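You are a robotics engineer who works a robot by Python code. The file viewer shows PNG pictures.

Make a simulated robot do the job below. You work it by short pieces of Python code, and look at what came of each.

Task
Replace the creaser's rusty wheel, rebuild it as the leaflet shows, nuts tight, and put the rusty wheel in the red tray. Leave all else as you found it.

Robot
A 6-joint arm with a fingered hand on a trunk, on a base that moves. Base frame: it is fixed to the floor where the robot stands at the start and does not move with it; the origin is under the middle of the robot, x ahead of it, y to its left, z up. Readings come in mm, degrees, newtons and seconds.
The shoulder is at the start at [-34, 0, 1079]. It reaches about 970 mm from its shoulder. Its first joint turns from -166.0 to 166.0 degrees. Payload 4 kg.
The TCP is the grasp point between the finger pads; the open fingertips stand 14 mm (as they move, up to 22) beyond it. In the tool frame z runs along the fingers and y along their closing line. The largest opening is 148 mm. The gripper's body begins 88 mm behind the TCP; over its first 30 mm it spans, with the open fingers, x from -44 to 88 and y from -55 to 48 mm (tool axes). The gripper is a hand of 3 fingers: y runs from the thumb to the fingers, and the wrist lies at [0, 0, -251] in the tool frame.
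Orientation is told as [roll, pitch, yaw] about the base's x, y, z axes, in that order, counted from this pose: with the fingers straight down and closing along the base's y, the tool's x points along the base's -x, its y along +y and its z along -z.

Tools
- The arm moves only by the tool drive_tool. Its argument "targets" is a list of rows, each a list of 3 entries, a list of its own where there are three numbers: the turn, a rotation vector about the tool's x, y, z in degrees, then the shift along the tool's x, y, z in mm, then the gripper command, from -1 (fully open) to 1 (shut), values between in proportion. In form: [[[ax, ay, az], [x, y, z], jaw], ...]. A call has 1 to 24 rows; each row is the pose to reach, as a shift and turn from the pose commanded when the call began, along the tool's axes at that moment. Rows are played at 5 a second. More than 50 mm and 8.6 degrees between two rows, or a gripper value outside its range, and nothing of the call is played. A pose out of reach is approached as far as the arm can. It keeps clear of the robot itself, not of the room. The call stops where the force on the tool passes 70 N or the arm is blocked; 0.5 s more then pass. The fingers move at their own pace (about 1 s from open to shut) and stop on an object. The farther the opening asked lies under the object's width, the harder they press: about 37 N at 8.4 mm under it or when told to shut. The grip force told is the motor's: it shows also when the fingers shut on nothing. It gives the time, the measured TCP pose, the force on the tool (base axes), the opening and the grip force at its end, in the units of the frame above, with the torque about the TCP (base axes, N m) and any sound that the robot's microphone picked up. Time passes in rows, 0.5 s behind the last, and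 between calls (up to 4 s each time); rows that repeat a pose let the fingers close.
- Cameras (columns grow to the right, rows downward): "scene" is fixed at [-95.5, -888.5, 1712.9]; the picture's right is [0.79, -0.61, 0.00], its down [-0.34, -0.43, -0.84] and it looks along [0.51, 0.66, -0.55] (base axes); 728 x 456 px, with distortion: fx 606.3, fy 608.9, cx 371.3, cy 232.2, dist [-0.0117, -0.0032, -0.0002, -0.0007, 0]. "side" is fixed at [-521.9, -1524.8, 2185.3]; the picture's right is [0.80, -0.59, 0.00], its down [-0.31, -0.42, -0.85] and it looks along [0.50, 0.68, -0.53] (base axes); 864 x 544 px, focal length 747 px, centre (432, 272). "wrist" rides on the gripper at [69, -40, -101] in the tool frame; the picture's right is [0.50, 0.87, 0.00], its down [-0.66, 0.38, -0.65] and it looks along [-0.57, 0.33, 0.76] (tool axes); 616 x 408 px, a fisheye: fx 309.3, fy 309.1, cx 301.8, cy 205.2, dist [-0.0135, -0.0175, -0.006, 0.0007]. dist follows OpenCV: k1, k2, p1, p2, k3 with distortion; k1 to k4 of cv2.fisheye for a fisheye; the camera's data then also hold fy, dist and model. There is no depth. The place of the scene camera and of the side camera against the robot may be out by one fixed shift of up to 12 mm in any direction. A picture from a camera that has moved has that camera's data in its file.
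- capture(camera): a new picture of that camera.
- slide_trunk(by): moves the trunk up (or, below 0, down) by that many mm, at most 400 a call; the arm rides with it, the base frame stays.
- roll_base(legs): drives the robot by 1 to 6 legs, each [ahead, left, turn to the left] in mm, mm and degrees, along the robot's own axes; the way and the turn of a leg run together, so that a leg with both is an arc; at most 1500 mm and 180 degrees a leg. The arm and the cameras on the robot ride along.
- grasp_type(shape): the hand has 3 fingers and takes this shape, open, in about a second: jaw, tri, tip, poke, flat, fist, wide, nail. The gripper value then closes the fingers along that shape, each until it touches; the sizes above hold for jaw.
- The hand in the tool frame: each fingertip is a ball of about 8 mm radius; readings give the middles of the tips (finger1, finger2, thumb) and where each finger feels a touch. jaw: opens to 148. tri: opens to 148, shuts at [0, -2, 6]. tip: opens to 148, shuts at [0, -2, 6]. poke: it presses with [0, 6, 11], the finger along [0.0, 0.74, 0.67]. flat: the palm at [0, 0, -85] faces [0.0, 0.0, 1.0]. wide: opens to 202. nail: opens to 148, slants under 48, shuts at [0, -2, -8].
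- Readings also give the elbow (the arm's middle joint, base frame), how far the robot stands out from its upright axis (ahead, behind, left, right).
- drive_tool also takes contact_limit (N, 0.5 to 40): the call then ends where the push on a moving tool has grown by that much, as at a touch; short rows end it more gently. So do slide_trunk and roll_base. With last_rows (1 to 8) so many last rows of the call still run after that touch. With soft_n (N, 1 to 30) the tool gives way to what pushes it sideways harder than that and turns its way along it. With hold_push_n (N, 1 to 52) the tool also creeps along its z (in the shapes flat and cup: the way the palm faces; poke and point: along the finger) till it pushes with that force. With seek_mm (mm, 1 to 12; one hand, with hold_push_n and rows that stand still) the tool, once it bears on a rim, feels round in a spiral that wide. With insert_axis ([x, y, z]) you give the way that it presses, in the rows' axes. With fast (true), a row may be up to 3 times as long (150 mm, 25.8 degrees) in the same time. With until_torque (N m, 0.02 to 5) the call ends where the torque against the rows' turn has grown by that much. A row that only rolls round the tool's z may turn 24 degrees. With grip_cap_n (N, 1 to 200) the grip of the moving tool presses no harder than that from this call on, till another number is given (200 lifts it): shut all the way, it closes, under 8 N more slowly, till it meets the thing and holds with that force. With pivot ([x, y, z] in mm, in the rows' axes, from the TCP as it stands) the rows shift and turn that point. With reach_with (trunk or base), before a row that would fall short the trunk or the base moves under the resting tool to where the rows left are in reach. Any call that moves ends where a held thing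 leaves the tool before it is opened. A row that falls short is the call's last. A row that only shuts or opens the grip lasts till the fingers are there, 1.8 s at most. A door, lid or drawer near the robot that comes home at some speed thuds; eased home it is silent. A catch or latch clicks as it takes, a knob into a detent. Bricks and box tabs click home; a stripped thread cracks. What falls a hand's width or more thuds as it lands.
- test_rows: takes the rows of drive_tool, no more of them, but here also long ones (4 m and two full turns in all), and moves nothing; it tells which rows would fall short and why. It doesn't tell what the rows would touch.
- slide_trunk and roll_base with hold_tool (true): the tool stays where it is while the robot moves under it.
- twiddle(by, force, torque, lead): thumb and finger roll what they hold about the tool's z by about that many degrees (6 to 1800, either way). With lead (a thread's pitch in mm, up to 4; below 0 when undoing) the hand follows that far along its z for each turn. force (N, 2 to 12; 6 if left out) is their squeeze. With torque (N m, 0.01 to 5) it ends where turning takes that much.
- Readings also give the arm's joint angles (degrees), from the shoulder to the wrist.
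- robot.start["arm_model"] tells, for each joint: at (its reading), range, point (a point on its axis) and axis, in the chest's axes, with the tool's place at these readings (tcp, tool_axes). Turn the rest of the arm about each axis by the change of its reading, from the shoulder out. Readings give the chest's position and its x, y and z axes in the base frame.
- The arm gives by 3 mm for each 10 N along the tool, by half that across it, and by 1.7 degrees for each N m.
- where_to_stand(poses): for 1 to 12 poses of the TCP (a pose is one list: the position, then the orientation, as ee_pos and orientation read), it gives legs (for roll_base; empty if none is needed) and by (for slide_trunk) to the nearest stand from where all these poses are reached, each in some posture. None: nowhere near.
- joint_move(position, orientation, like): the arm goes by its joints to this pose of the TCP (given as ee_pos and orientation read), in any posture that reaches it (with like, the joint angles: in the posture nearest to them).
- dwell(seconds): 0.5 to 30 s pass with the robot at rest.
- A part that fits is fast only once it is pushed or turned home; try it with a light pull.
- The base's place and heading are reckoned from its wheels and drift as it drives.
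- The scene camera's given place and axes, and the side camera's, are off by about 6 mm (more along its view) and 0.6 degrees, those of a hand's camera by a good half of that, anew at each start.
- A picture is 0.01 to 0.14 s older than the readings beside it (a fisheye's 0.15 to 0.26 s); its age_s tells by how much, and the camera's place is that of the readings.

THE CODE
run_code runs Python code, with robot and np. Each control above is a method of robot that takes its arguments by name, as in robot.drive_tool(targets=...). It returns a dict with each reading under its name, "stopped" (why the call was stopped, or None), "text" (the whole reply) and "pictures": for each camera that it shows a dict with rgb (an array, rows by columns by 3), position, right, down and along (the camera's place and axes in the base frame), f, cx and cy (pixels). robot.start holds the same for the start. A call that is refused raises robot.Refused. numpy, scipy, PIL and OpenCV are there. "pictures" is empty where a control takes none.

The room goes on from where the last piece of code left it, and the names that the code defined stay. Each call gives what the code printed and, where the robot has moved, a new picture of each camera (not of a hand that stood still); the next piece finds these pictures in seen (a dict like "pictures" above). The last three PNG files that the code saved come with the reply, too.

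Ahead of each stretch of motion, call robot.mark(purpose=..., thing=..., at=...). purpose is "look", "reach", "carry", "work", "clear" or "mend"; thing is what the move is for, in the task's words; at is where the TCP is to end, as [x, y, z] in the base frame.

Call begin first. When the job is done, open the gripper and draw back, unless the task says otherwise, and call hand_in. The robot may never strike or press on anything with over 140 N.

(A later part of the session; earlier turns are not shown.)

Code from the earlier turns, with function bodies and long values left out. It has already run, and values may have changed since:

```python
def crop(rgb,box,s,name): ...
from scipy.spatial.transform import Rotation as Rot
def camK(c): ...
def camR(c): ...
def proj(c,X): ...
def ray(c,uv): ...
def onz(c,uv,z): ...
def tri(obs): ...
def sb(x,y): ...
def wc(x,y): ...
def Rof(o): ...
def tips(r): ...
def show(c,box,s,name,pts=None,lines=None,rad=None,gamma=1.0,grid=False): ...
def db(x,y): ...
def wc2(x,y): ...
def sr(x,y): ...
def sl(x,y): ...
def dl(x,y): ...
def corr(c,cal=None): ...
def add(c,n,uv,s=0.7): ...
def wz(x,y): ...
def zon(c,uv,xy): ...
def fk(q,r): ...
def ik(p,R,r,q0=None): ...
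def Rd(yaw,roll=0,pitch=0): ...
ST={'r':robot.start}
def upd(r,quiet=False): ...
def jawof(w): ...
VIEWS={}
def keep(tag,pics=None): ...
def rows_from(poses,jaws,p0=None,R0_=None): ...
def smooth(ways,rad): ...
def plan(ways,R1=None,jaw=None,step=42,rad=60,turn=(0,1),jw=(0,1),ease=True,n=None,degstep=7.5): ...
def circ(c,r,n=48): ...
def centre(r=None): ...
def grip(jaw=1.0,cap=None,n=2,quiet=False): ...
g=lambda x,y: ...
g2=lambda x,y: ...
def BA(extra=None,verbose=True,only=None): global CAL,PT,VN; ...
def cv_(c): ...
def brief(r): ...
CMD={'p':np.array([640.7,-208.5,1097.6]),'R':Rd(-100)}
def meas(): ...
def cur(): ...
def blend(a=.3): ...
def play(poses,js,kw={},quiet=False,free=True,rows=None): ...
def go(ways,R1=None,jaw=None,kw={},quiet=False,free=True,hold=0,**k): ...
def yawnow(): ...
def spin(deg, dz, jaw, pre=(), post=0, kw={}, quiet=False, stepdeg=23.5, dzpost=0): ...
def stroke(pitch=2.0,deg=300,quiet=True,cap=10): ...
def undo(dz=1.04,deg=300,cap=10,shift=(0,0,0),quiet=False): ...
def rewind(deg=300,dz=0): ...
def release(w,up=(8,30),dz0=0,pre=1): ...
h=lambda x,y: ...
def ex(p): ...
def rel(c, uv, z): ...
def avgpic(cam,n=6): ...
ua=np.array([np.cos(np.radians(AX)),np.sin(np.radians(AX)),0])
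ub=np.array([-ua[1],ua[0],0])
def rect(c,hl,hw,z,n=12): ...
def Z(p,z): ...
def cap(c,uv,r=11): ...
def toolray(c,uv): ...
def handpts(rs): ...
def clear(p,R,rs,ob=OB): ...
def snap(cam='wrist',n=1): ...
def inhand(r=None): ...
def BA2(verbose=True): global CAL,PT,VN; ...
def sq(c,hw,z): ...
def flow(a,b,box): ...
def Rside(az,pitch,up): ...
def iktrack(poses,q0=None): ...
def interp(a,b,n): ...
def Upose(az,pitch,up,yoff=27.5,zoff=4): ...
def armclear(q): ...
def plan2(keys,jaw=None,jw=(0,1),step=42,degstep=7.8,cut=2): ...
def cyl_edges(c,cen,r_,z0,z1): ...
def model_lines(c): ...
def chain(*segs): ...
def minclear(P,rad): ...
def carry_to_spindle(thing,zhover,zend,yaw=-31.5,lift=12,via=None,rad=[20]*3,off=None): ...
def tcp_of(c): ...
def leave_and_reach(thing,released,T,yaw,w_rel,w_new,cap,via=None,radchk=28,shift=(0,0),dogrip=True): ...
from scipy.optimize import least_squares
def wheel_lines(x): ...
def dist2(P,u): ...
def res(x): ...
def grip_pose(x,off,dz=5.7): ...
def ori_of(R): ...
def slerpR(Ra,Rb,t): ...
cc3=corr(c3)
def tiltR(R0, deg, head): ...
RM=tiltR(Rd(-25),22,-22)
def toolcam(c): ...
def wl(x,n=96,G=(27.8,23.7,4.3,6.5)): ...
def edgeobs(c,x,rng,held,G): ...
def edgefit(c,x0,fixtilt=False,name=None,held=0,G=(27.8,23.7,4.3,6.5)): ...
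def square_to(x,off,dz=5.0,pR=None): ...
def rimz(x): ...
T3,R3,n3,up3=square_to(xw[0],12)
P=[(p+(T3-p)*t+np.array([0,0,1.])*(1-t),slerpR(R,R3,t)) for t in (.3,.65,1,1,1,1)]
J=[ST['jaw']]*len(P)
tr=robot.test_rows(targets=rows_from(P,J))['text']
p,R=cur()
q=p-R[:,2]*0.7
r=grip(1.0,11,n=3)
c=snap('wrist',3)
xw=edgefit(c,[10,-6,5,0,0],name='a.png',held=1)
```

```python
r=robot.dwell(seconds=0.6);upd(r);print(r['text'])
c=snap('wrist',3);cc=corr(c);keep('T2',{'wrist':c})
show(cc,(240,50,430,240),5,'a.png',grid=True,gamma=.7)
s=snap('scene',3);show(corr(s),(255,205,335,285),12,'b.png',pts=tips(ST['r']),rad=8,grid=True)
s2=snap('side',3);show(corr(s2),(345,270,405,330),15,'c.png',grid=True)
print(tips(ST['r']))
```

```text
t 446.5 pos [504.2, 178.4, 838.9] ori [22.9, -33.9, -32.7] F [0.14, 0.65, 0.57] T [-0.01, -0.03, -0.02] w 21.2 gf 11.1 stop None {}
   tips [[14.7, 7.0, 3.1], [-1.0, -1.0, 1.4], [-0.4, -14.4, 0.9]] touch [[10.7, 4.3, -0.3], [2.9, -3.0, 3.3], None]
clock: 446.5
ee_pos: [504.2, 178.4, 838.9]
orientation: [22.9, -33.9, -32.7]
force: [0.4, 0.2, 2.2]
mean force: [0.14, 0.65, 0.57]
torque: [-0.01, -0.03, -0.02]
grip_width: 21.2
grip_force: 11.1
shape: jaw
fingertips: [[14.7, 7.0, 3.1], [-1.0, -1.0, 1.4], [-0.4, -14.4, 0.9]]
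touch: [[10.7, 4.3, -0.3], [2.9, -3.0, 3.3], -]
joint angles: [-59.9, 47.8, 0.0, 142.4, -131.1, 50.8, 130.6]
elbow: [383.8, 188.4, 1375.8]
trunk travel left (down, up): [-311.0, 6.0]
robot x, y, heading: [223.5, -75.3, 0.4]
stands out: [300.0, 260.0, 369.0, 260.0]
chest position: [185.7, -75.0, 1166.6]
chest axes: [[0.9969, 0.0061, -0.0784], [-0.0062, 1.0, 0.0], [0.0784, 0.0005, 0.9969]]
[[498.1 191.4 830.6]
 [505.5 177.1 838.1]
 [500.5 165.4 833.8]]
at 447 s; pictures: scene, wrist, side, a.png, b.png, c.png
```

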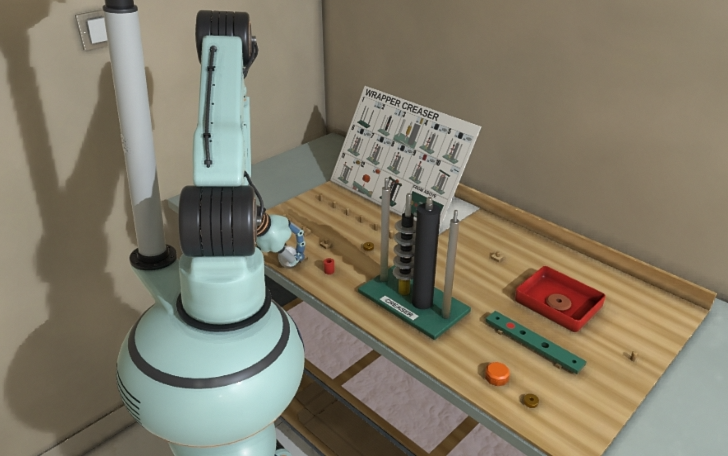

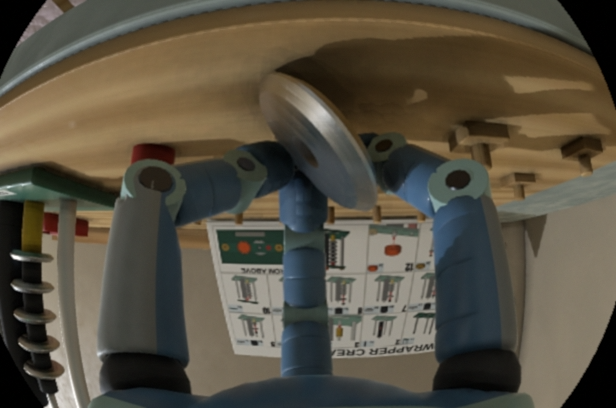

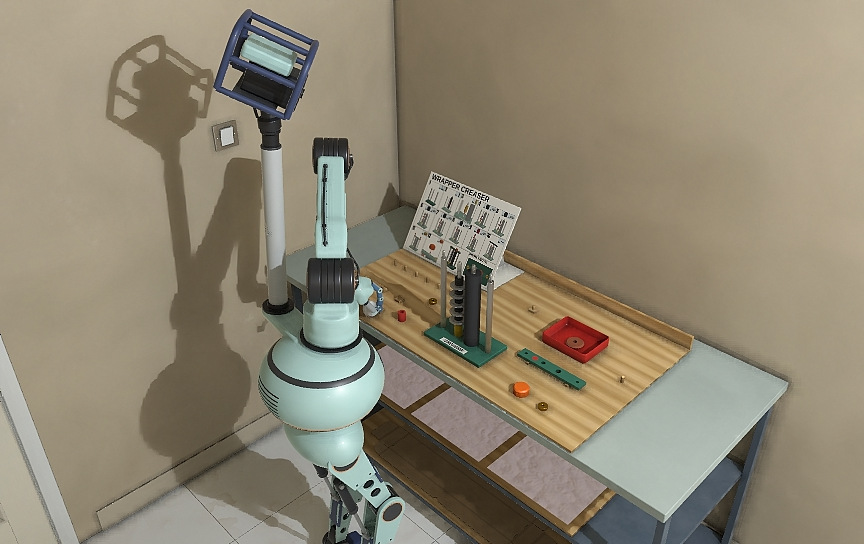

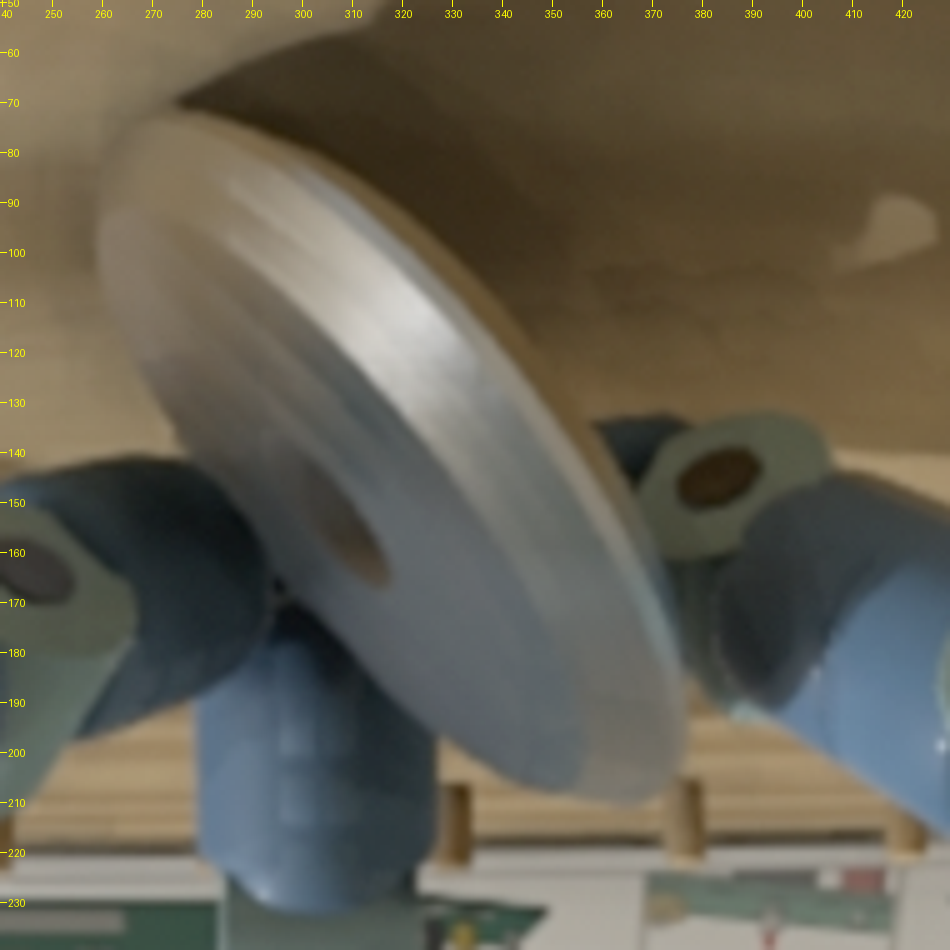

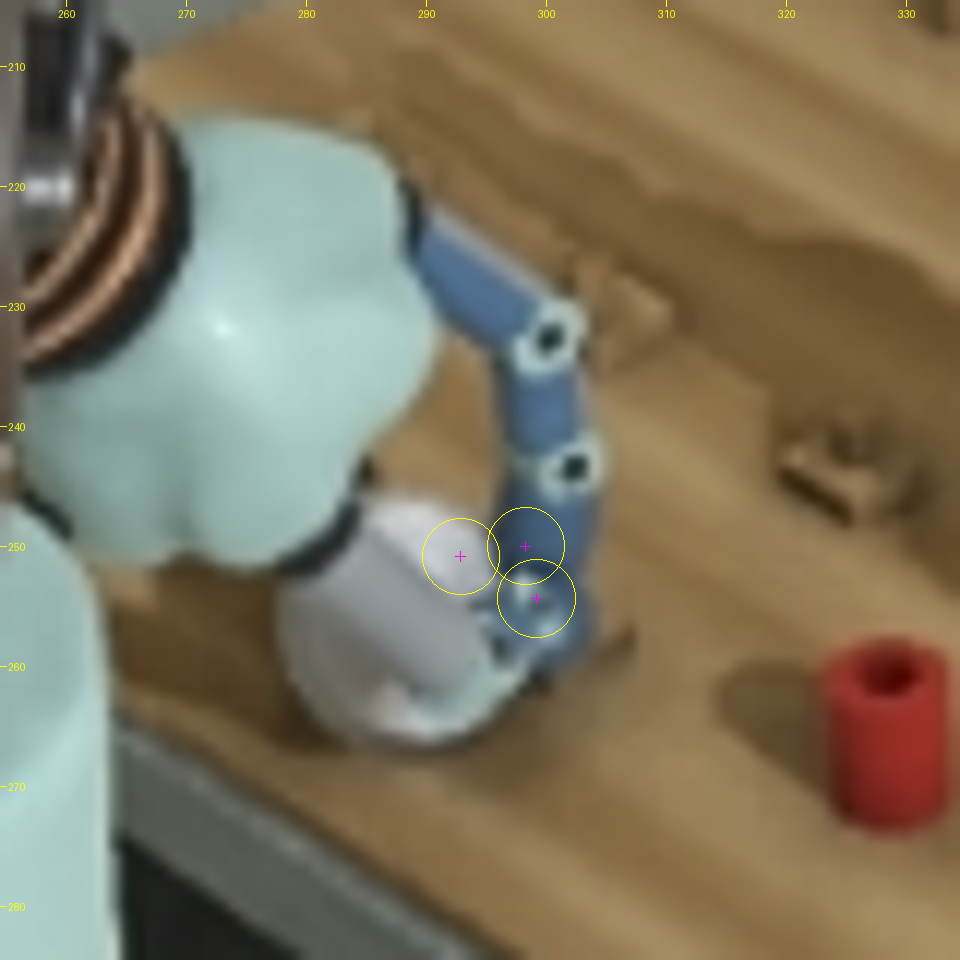

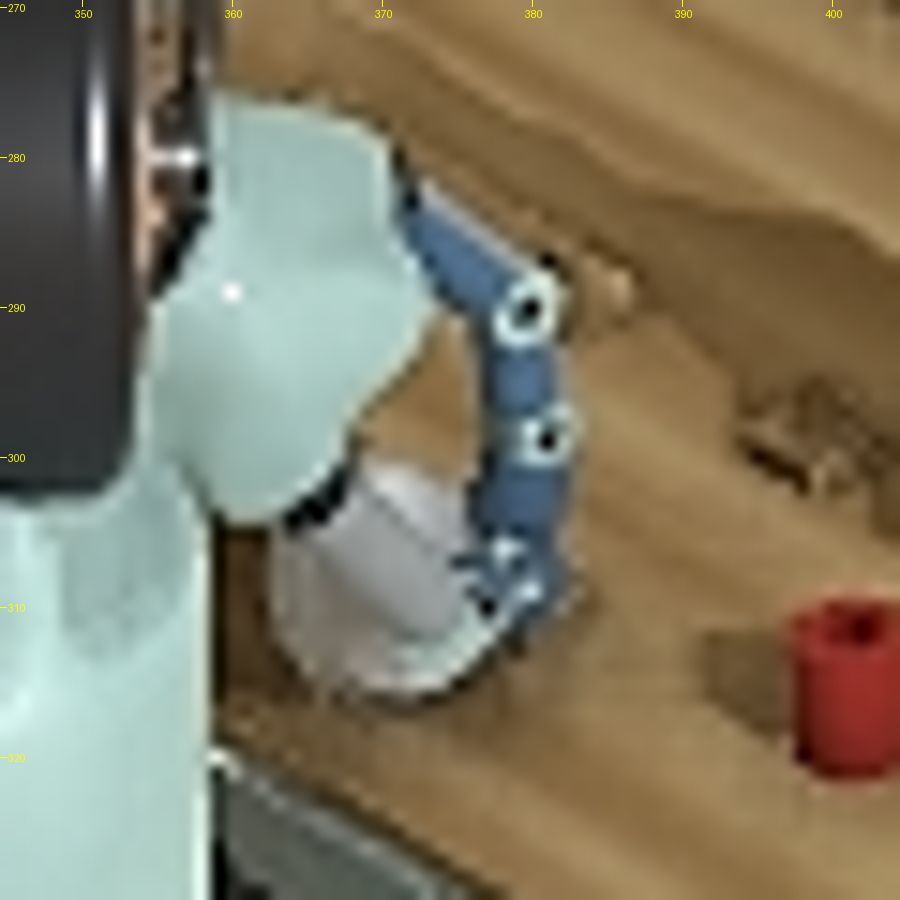

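```python
def wheel3(cen,nrm,n=96):
    nrm=np.array(nrm,float)/np.linalg.norm(nrm);a=np.cross(nrm,[0,0,1.]);a/=np.linalg.norm(a);b=np.cross(nrm,a);t=np.linspace(0,2*np.pi,n)[:,None]
    f=lambda r,h:cen+nrm*h+r*(np.cos(t)*a+np.sin(t)*b)
    return f(27.8,0),f(23.7,4.3),f(6.5,4.3),f(23.7,-4.3)
def nrm_of(az,el): az,el=np.radians([az,el]);return np.array([np.cos(el)*np.cos(az),np.cos(el)*np.sin(az),np.sin(el)])
face=np.array([(259,100),(262,92.5),(263,115),(275,137),(325,196),(345,207),(354,205),(340,166)])
rim=np.array([(261,84),(268,75),(377,195),(373,207),(364,210.5),(373,180),(355,144),(330,107),(300,84)])
bore=np.array([(317.5,165),(314,166.5),(304,157),(309,150),(294,137)])
back=np.array([(300,79),(320,92),(340,114),(354,135)])
def res(x):
    U=[proj(cc,l) for l in wheel3(x[:3],nrm_of(x[3],x[4]))]
    return np.r_[dist2(rim,U[0]),dist2(face,U[1]),dist2(bore,U[2]),dist2(back,U[3])]
best=None
for az in (-100,-115,-130):
  for el in (20,35,45):
    o=least_squares(res,[480,180,833,az,el],loss='soft_l1')
    if best is None or o.cost<best.cost: best=o
x=best.x;print(x,best.cost,nrm_of(x[3],x[4]))
L=wheel3(x[:3],nrm_of(x[3],x[4]));A=np.vstack(L);print('lowest',A[A[:,2].argmin()],'highest',A[A[:,2].argmax()])
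show(cc,(240,50,430,240),5,'a.png',lines=list(L),grid=True,gamma=.7)
show(corr(s),(255,205,335,285),12,'b.png',lines=list(L[:3]))
p,R=meas();print('in tool',R.T@(x[:3]-p),R.T@nrm_of(x[3],x[4]))
for t in ST['r']['touch']:
    if t: 
        q=p+R@np.array(t)-x[:3];h=q@nrm_of(x[3],x[4]);print('touch h',round(h,1),'r',round(np.sqrt(q@q-h*h),1))
for q in tips(ST['r'])-x[:3]:
    h=q@nrm_of(x[3],x[4]);print('tip h',round(h,1),'r',round(np.sqrt(q@q-h*h),1))
WS=x.copy()
```

```text
[475.3 178.7 830.  -88.5  40.5] 13.462858650345193 [ 0.  -0.8  0.6]
lowest [476.3 160.7 808.9] highest [475.3 196.8 851.2]
in tool [ 25.3 -11.7 -11.7] [-0.7 -0.5 -0.5]
touch h -2.9 r 24.3
touch h 4.2 r 28.0
tip h -8.8 r 24.6
tip h 7.0 r 30.5
tip h 13.1 r 25.6
at 447 s; pictures: a.png, b.png
```

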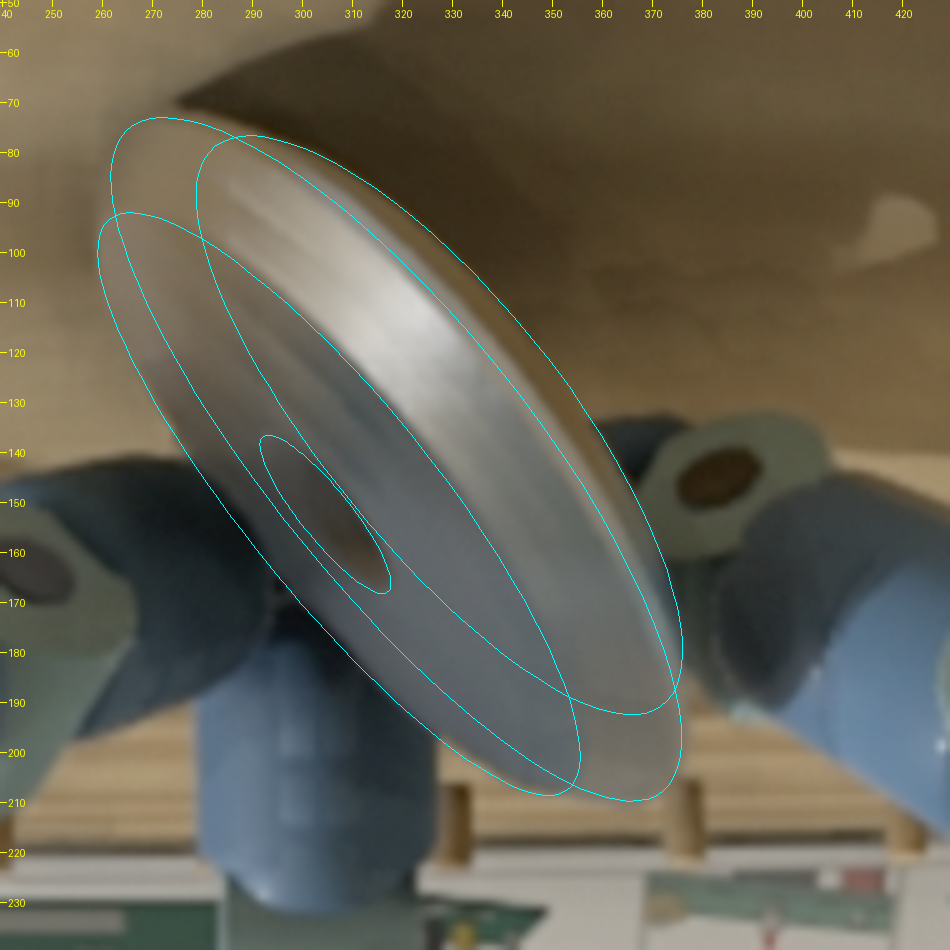

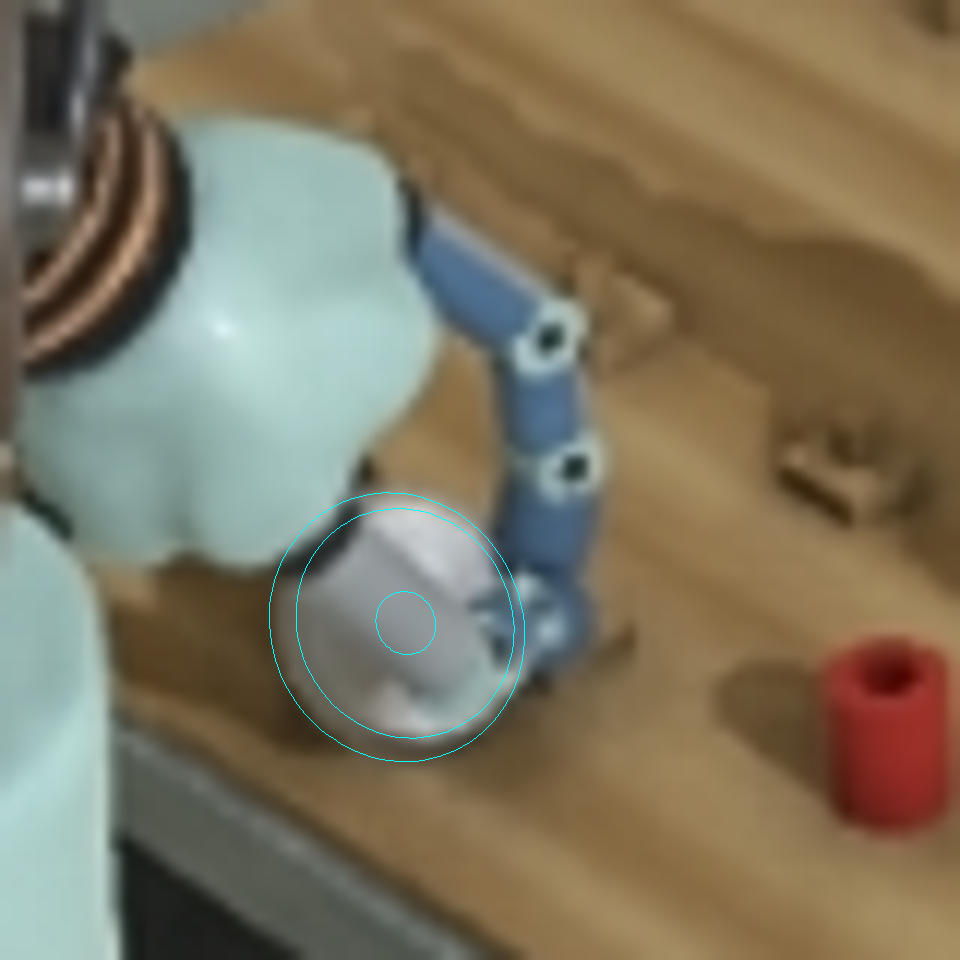

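```python
show(cc3,(395,60,475,125),12,'a.png',grid=True,gamma=.7)
show(cc3,(290,175,360,235),12,'b.png',grid=True,gamma=.7)
cT=corr(VIEWS['T1']['wrist'])
show(cc,(430,100,530,180),10,'c.png',grid=True,gamma=.7)
```

```text
at 447 s; pictures: a.png, b.png, c.png
```

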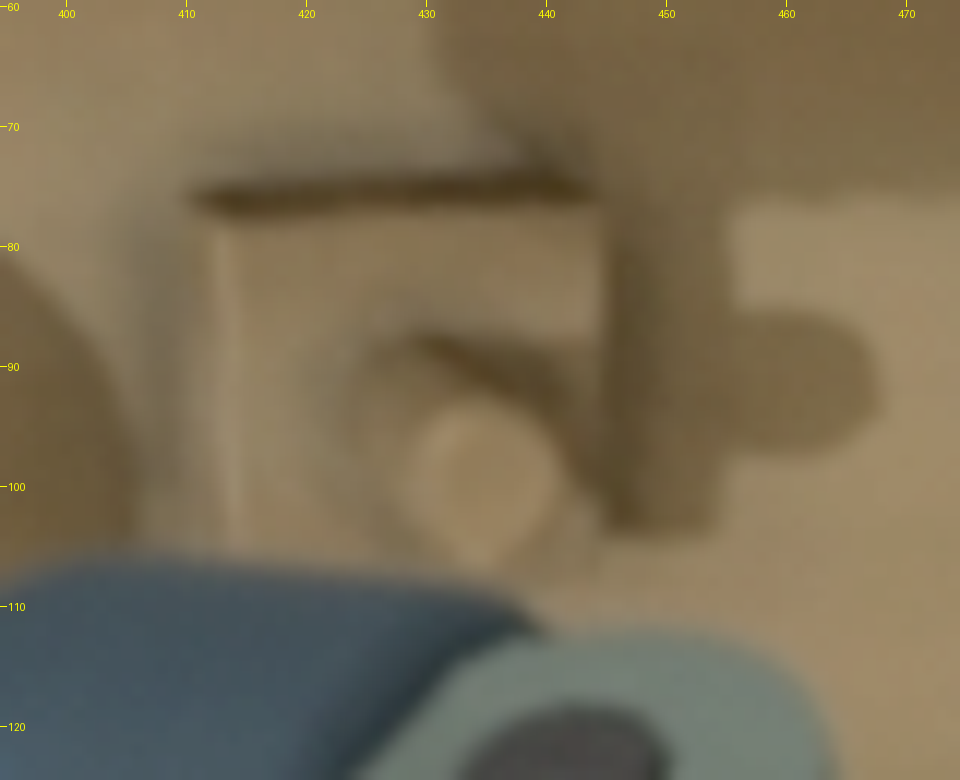

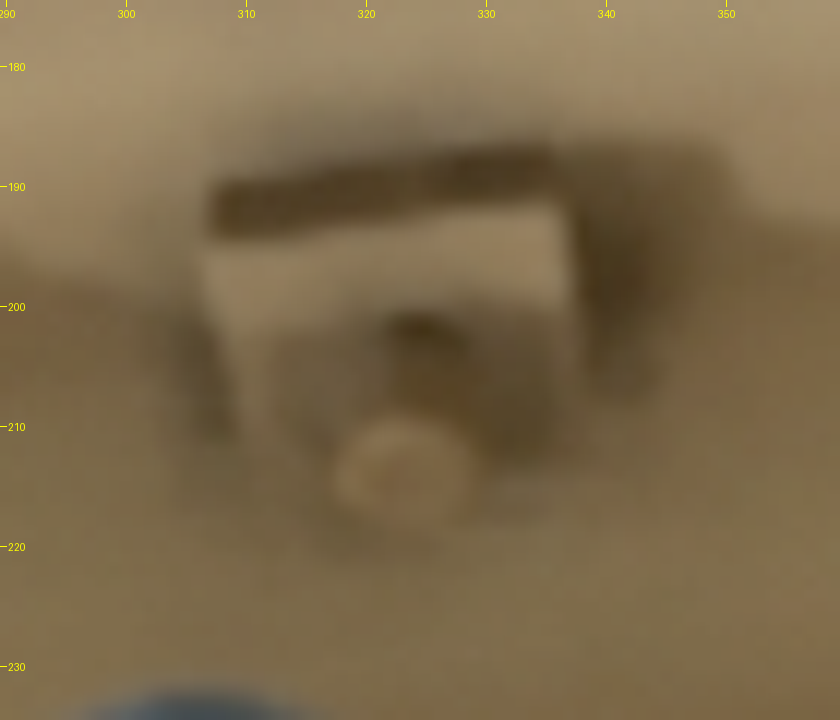

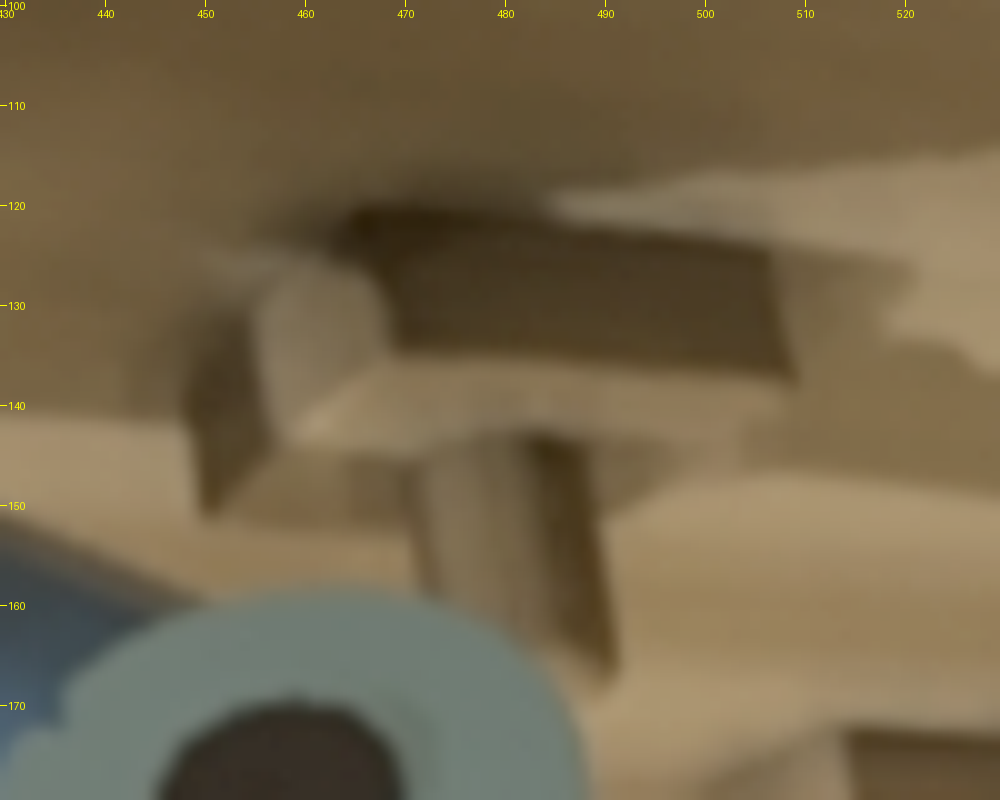

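```python
A1_=tri([(cc3,(412.8,78)),(cc,(468.5,135))]);A2_=tri([(cc3,(444.7,76.3)),(cc,(509,137.7))]);PG=tri([(cc3,(434.8,99.3)),(cc,(482,166))])
print(A1_,A2_,PG)
print('from above at 815.8',onz(cc3,(412.8,78),815.8),onz(cc3,(444.7,76.3),815.8),'peg',onz(cc3,(434.8,99.3),827))
print('PD pad',onz(cc3,(306.3,194.8),815.8),onz(cc3,(336.5,191.3),815.8),onz(cc3,(323.5,213.8),827))
print('side view',onz(cc,(465,120),809.3),zon(cc,(468.5,135),onz(cc,(465,120),809.3)[:2]),onz(cc,(506.5,124.5),809.3),onz(cc,(448,141.5),809.3))
PF=np.array([510.1,177.4])+85*np.array(ub[:2]);print(PF,ub)
def padlines(c,hw=12,zt=815.6,zp=827):
    c=np.array(c[:2]);a=np.array(ua[:2]);b=np.array(ub[:2]);K=[c+hw*(i*a+j*b) for i,j in((-1,-1),(1,-1),(1,1),(-1,1),(-1,-1))]
    return [np.c_[K,[zt]*5],np.c_[K,[809.3]*5],circ([*c,zp],4.5),circ([*c,zt],4.5)]
show(cc3,(395,60,475,125),12,'a.png',lines=padlines(PF),gamma=.7)
show(cc,(430,100,530,180),10,'c.png',lines=padlines(PF),gamma=.7)
```

```text
(array([486.8, 248.9, 816.6]), [array([-0.2,  0.1]), array([0.3, 0. ])]) (array([483.4, 272. , 816.3]), [array([-0.2,  0.1]), array([0.3, 0. ])]) (array([496.9, 262.2, 827.1]), [array([-0.2,  0.1]), array([0.2, 0. ])])
from above at 815.8 [486.9 249.3 815.8] [483.4 272.4 815.8] peg [496.9 262.3 827. ]
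PD pad [583.1 177.9 815.8] [580.2 201.6 815.8] [593.5 191.  827. ]
side view [486.8 248.3 809.3] [486.6 248.6 816.6] [483.9 272.4 809.3] [514.1 254.6 809.3]
[496.9 261.4] [-0.2  1.   0. ]
at 447 s; pictures: a.png, c.png
```

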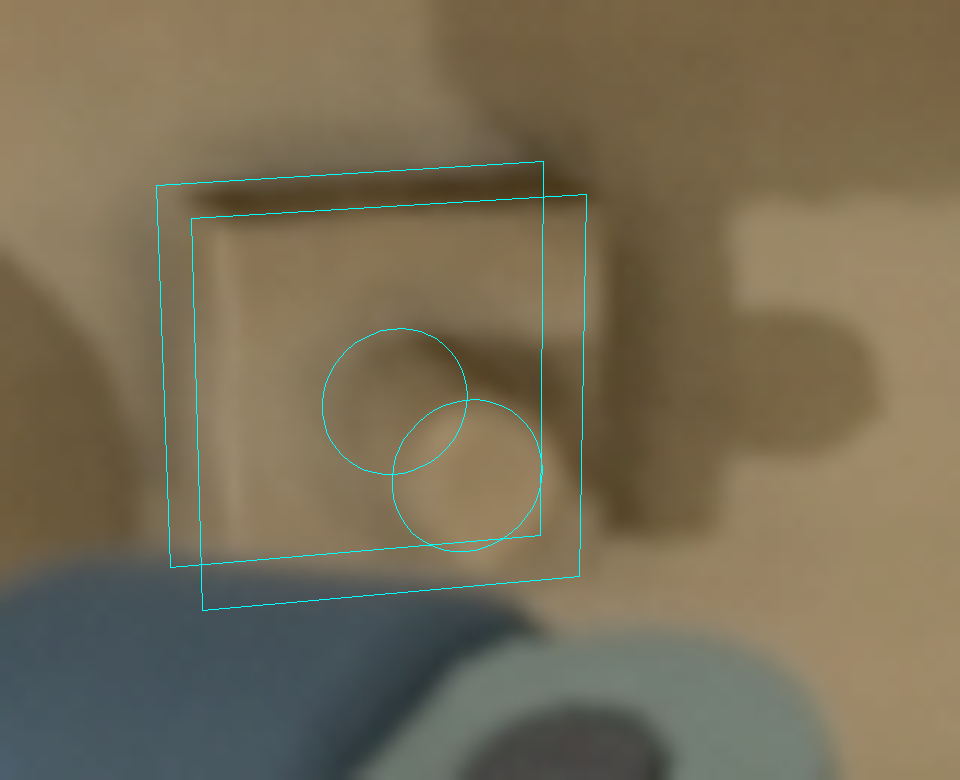

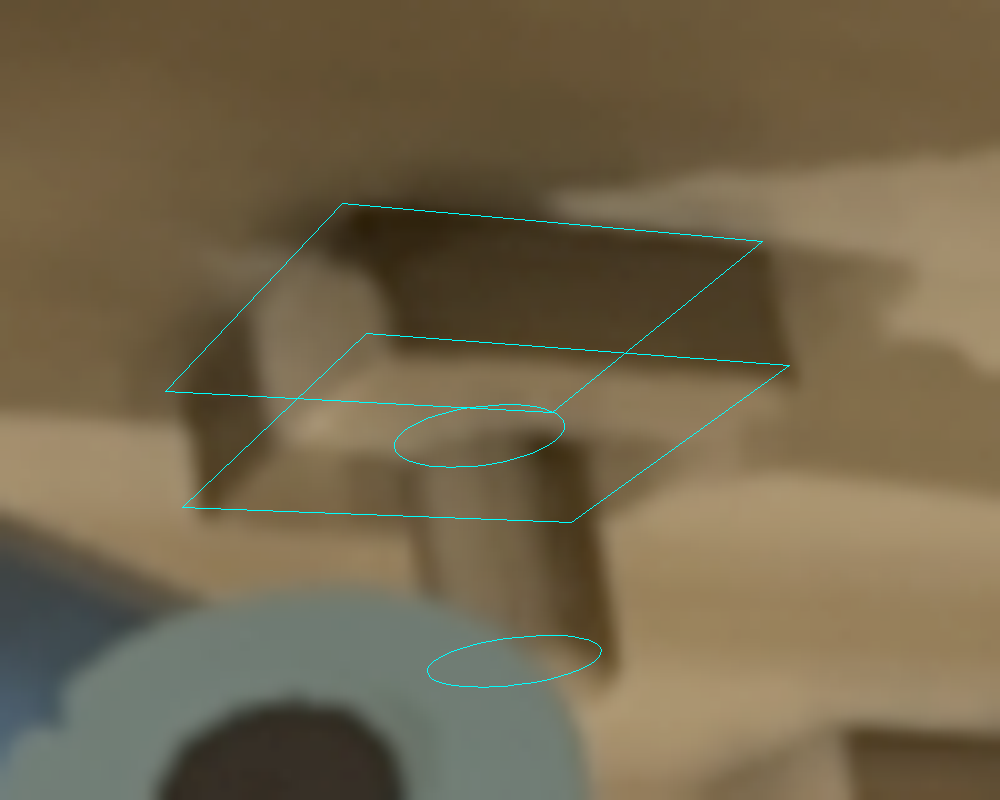

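```python
PF=np.array([497.0,262.2])
p,R=cur();print(p,meas()[0])
WREF=c['rgb'].copy()
robot.mark(purpose="mend",thing="wheel",at=[522.0,260.0,840.0])
ways=[(-1.5,0,.8),(-3.2,0.5,1.6),(-4.5,2.5,2),(-4.5,6,2),(-4.5,10,2),(-4.5,14,2),(-4.5,18,2),(-4.5,22,2),(-4,26,2),(-3,29,2),(-2.5,30,2),(-2.5,30,2),(-2.5,30,2)]
r=play([(p+np.array(w),R) for w in ways],[1.0]*len(ways),kw={'contact_limit':5},free=False)
c=snap('wrist',3);cc=corr(c)
d=meas()[0]-np.array([504.2,178.4,838.7])
L=wheel3(WS[:3]+d,nrm_of(WS[3],WS[4]))
show(cc,(240,50,430,240),5,'a.png',lines=list(L),grid=True,gamma=.7)
```

```text
[503.6 178.6 838.2] [504.2 178.4 838.9]
t 448.2 pos [498.4, 187.0, 840.5] ori [22.9, -33.8, -32.8] F [0.0, 0.0, -0.5] T [-0.02, 0.01, 0.0] w 6.7 gf 0.0 stop stopped in row 6: the held thing left the tool; the commanded pose is now the measured one {}
   tips [[13.0, 8.5, 5.9], [-2.5, 1.9, 6.4], [-0.4, -12.9, 5.6]] touch None
at 448 s; pictures: scene, wrist, side, a.png
```

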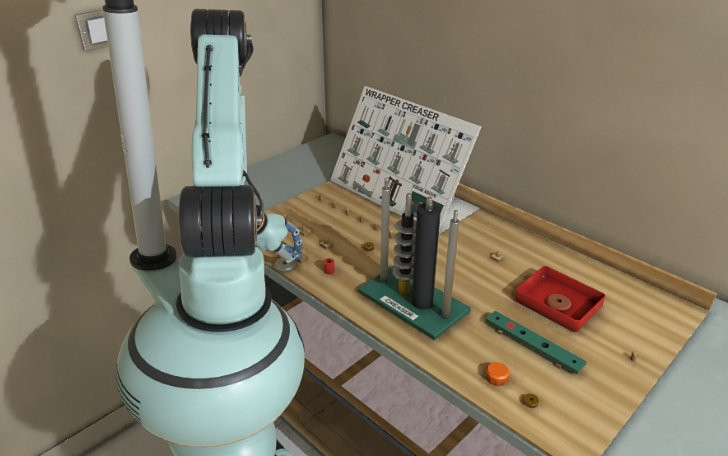

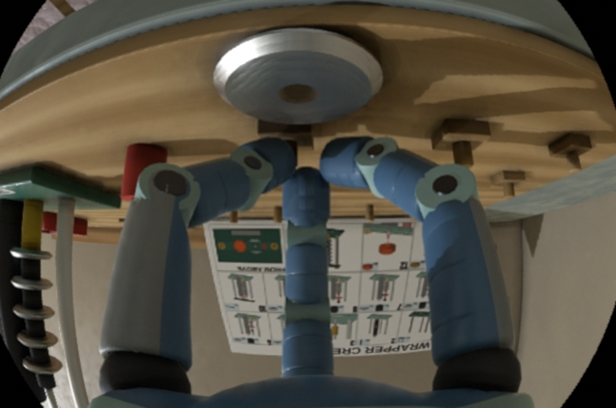

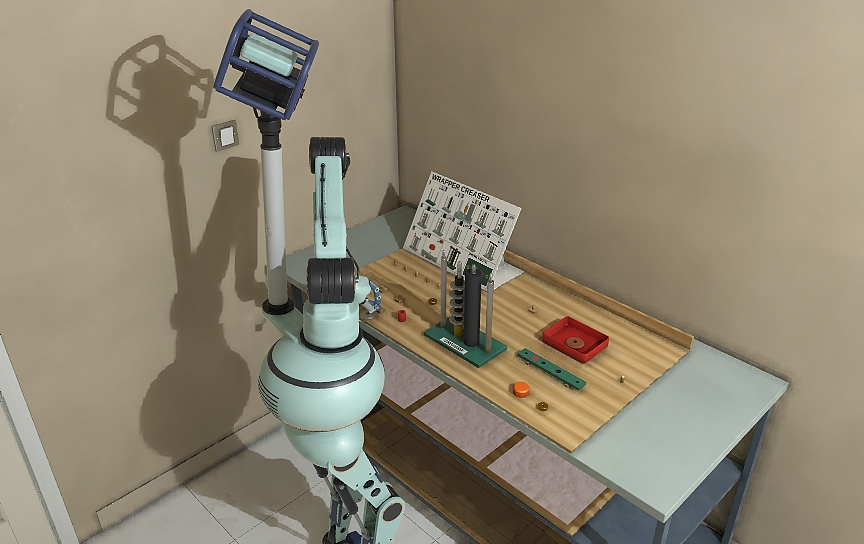

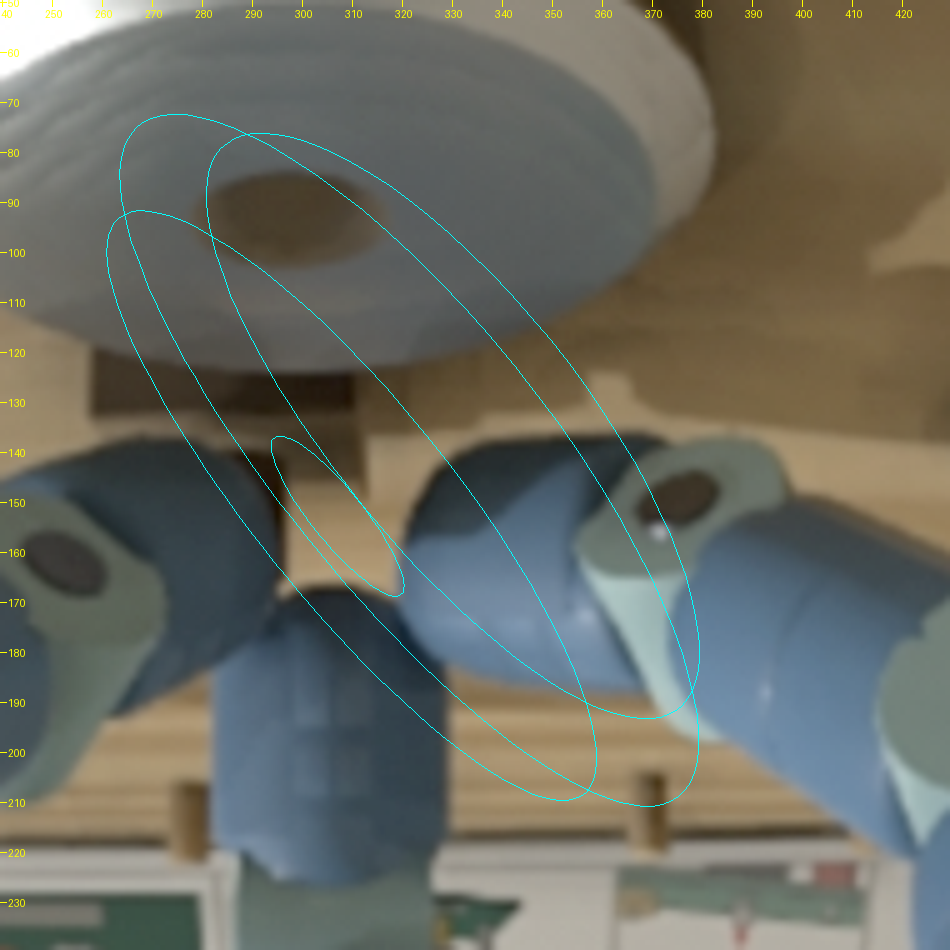

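```python
r=robot.dwell(seconds=0.6);upd(r);CMD['p'],CMD['R']=meas()
c=snap('wrist',3);cc=corr(c);keep('T3',{'wrist':c})
W=onz(cc,(297,93),818);print(W)
L=wheel3(np.array([W[0],W[1],813.7]),[1e-6,0,1])
show(cc,(150,0,450,150),4,'a.png',lines=list(L[:3]),grid=True,gamma=.7)
s=snap('scene',3);show(corr(s),(255,215,345,310),10,'b.png',lines=list(L[:3]),grid=True)
s2=snap('side',3);show(corr(s2),(520,380,680,470),7,'c.png',grid=True)
```

```text
t 448.9 pos [498.3, 186.6, 841.0] ori [22.7, -33.8, -32.8] F [-1.77, -1.27, 0.76] T [-0.01, 0.02, -0.05] w 0.0 gf 5.4 stop None {}
   tips [[7.7, 4.3, 6.6], [-4.5, 2.8, 6.3], [0.2, -10.4, 7.0]] touch [None, None, [-2.3, -7.8, 12.9]]
[460.9 179.5 818. ]
at 449 s; pictures: scene, wrist, side, a.png, b.png, c.png
```

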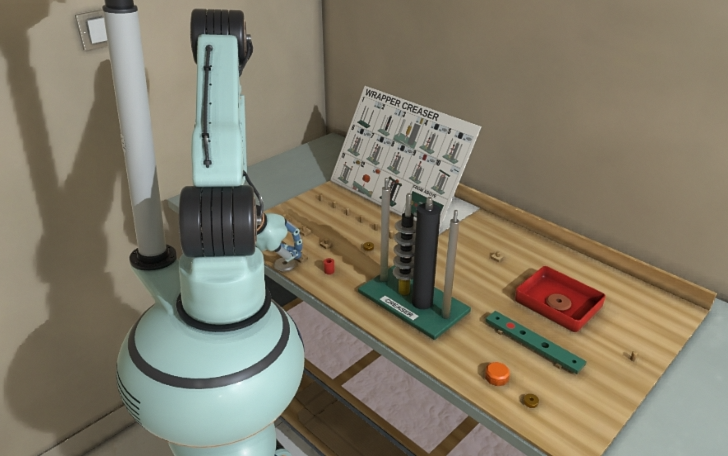

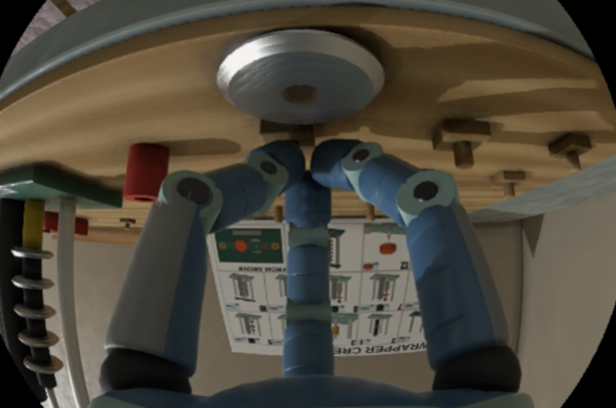

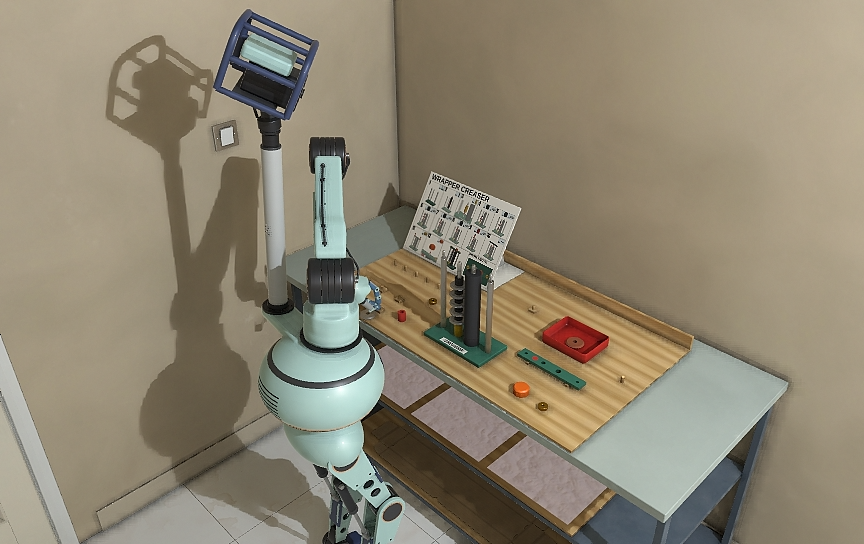

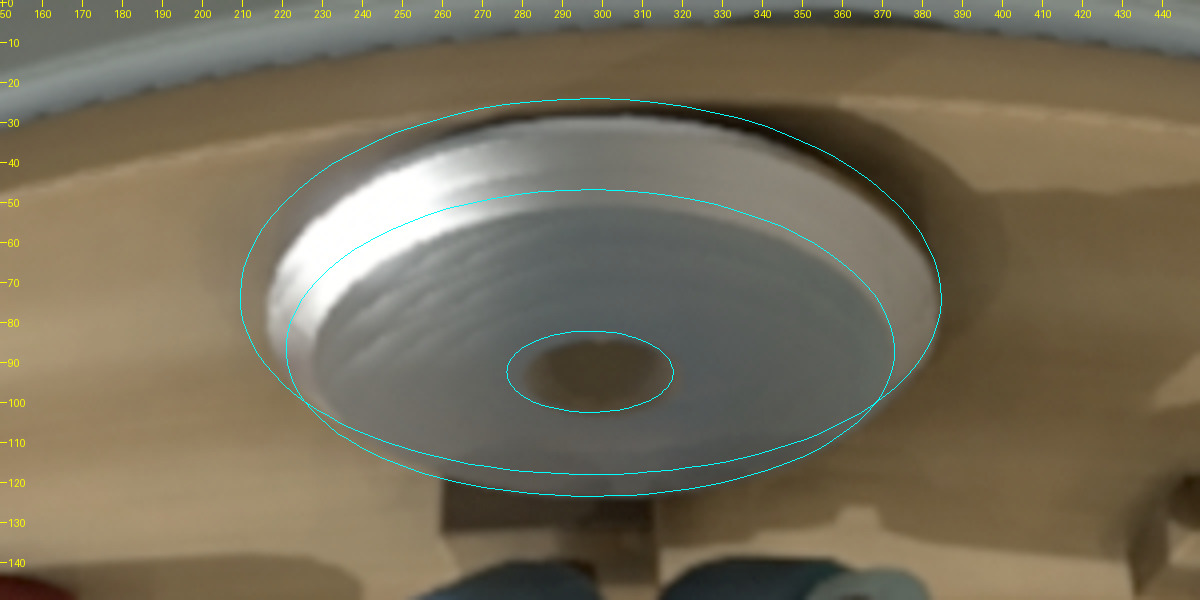

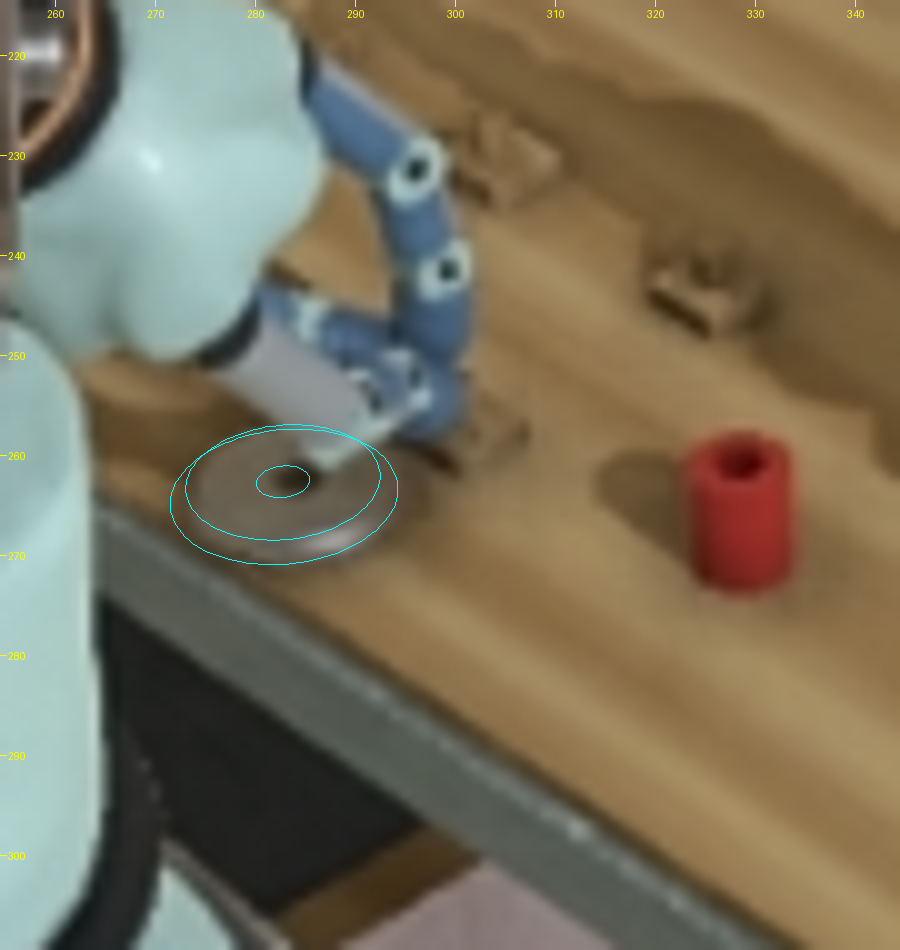

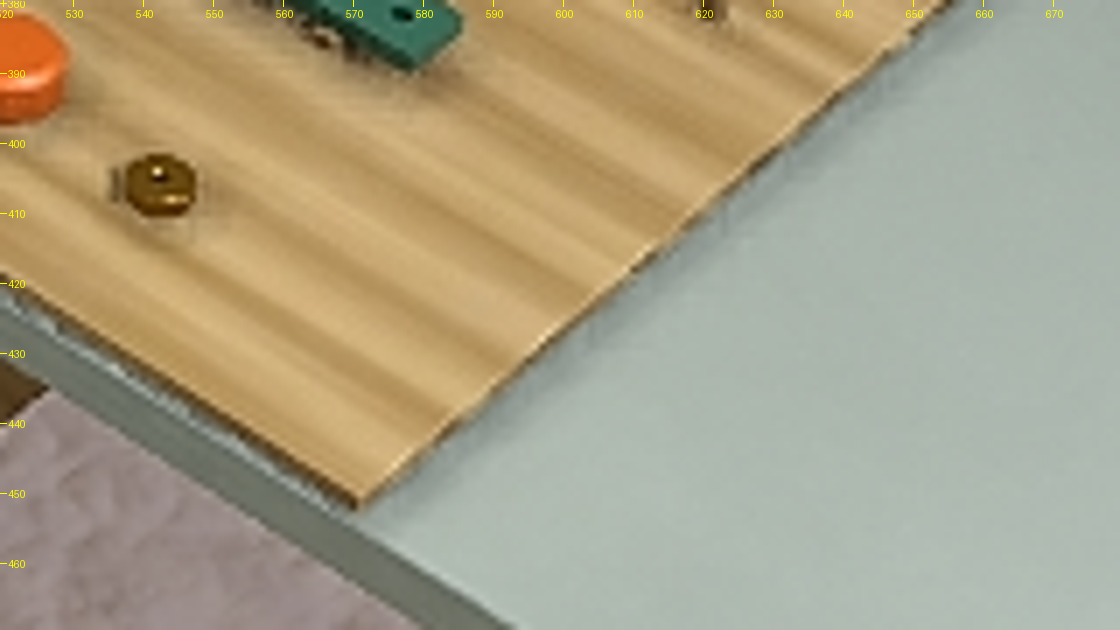

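```python
p,R=meas()
nt=R.T@np.array([0,0,-1.]);rv=np.cross([0,0,1.],nt);rv=rv/np.linalg.norm(rv)*np.degrees(np.arccos(nt[2]))
x0=np.r_[R.T@(np.array([464,181,813.7])-p),rv[:2]]
def silfit(c,x0):
    tc=corr(c);rim=np.array([(216,78),(222,61),(240,45),(270,32),(300,28.3),(330,31.5),(360,43),(378,60),(384.5,78)]);face=np.array([(260,118),(280,122),(300,123.5),(330,120),(355,110)]);bore=np.array([(280.5,93),(318,93),(299,84),(299,102.5)])
    def res(x):
        U=[proj(tc,l) for l in wheel3(x,[1e-6,0,1])]
        return np.r_[dist2(rim,U[0]),dist2(face,U[1]),dist2(bore,U[2])]
    o=least_squares(res,x0);return o.x,np.abs(o.fun).max()
print(silfit(c,[464,181,813.7]))
for uv in [(150,47.5),(235,30),(360,24.5),(450,32)]: 
    X=onz(cc,uv,809.3);print('wood edge',X,round(X[:2]@np.array(ua[:2]),1))
for uv in [(150,30),(235,12),(360,7),(450,15)]: 
    X=onz(cc,uv,803.3);print('wood foot',X,round(X[:2]@np.array(ua[:2]),1))
for uv in [(150,22),(200,10),(450,6)]: 
    X=onz(cc,uv,803.3);print('grey edge',X,round(X[:2]@np.array(ua[:2]),1))
p,R=cur()
P,J=plan2([(p+np.array([1,3,14.]),R),(np.array([503,182,890.]),RM),(np.array([505,182,938.]),Rd(-50))],jawof(68),jw=(.25,.9),degstep=4.5)
print(iktrack(P).round(0));print(robot.test_rows(targets=rows_from(P,J))['text'])
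```

```text
(array([465. , 180.7, 811.6]), np.float64(1.7438565689673193))
wood edge [444.7 134.7 809.3] 460.2
wood edge [440.3 161.5 809.3] 460.0
wood edge [435.9 194.5 809.3] 460.8
wood edge [431.9 220.  809.3] 460.8
wood foot [442.9 133.7 803.3] 458.3
wood foot [438.8 160.9 803.3] 458.5
wood foot [434.6 194.9 803.3] 459.6
wood foot [430.3 221.  803.3] 459.4
grey edge [439.1 134.9 803.3] 454.8
grey edge [436.9 151.1 803.3] 455.1
grey edge [426.7 219.3 803.3] 455.6
[[ -62.   44.    0.  142. -126.   47.  126.    0.]
 [ -60.   41.    0.  141. -122.   41.  119.    0.]
 [ -59.   38.    0.  140. -115.   35.  109.    0.]
 [ -58.   35.    0.  138. -105.   31.   97.    0.]
 [ -56.   33.    0.  136.  -93.   27.   84.    0.]
 [ -54.   31.    0.  134.  -80.   24.   70.    0.]
 [ -53.   30.    0.  133.  -67.   23.   57.    0.]
 [ -51.   28.    0.  132.  -55.   22.   47.    0.]
 [ -49.   27.    0.  131.  -44.   22.   37.    0.]
 [ -47.   26.    0.  130.  -34.   23.   29.    0.]
 [ -46.   25.    0.  129.  -25.   23.   22.    0.]
 [ -44.   24.    0.  128.  -17.   24.   15.    0.]
 [ -42.   23.    0.  128.  -10.   26.   10.    0.]
 [ -41.   23.    0.  127.   -7.   26.    8.    0.]]
every row is in reach
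fingertips at the last pose, as now bent (base frame): [[504.0, 190.0, 931.0], [511.0, 179.0, 932.0], [499.0, 175.0, 930.0]]
at 449 s; pictures: scene, wrist, side
```

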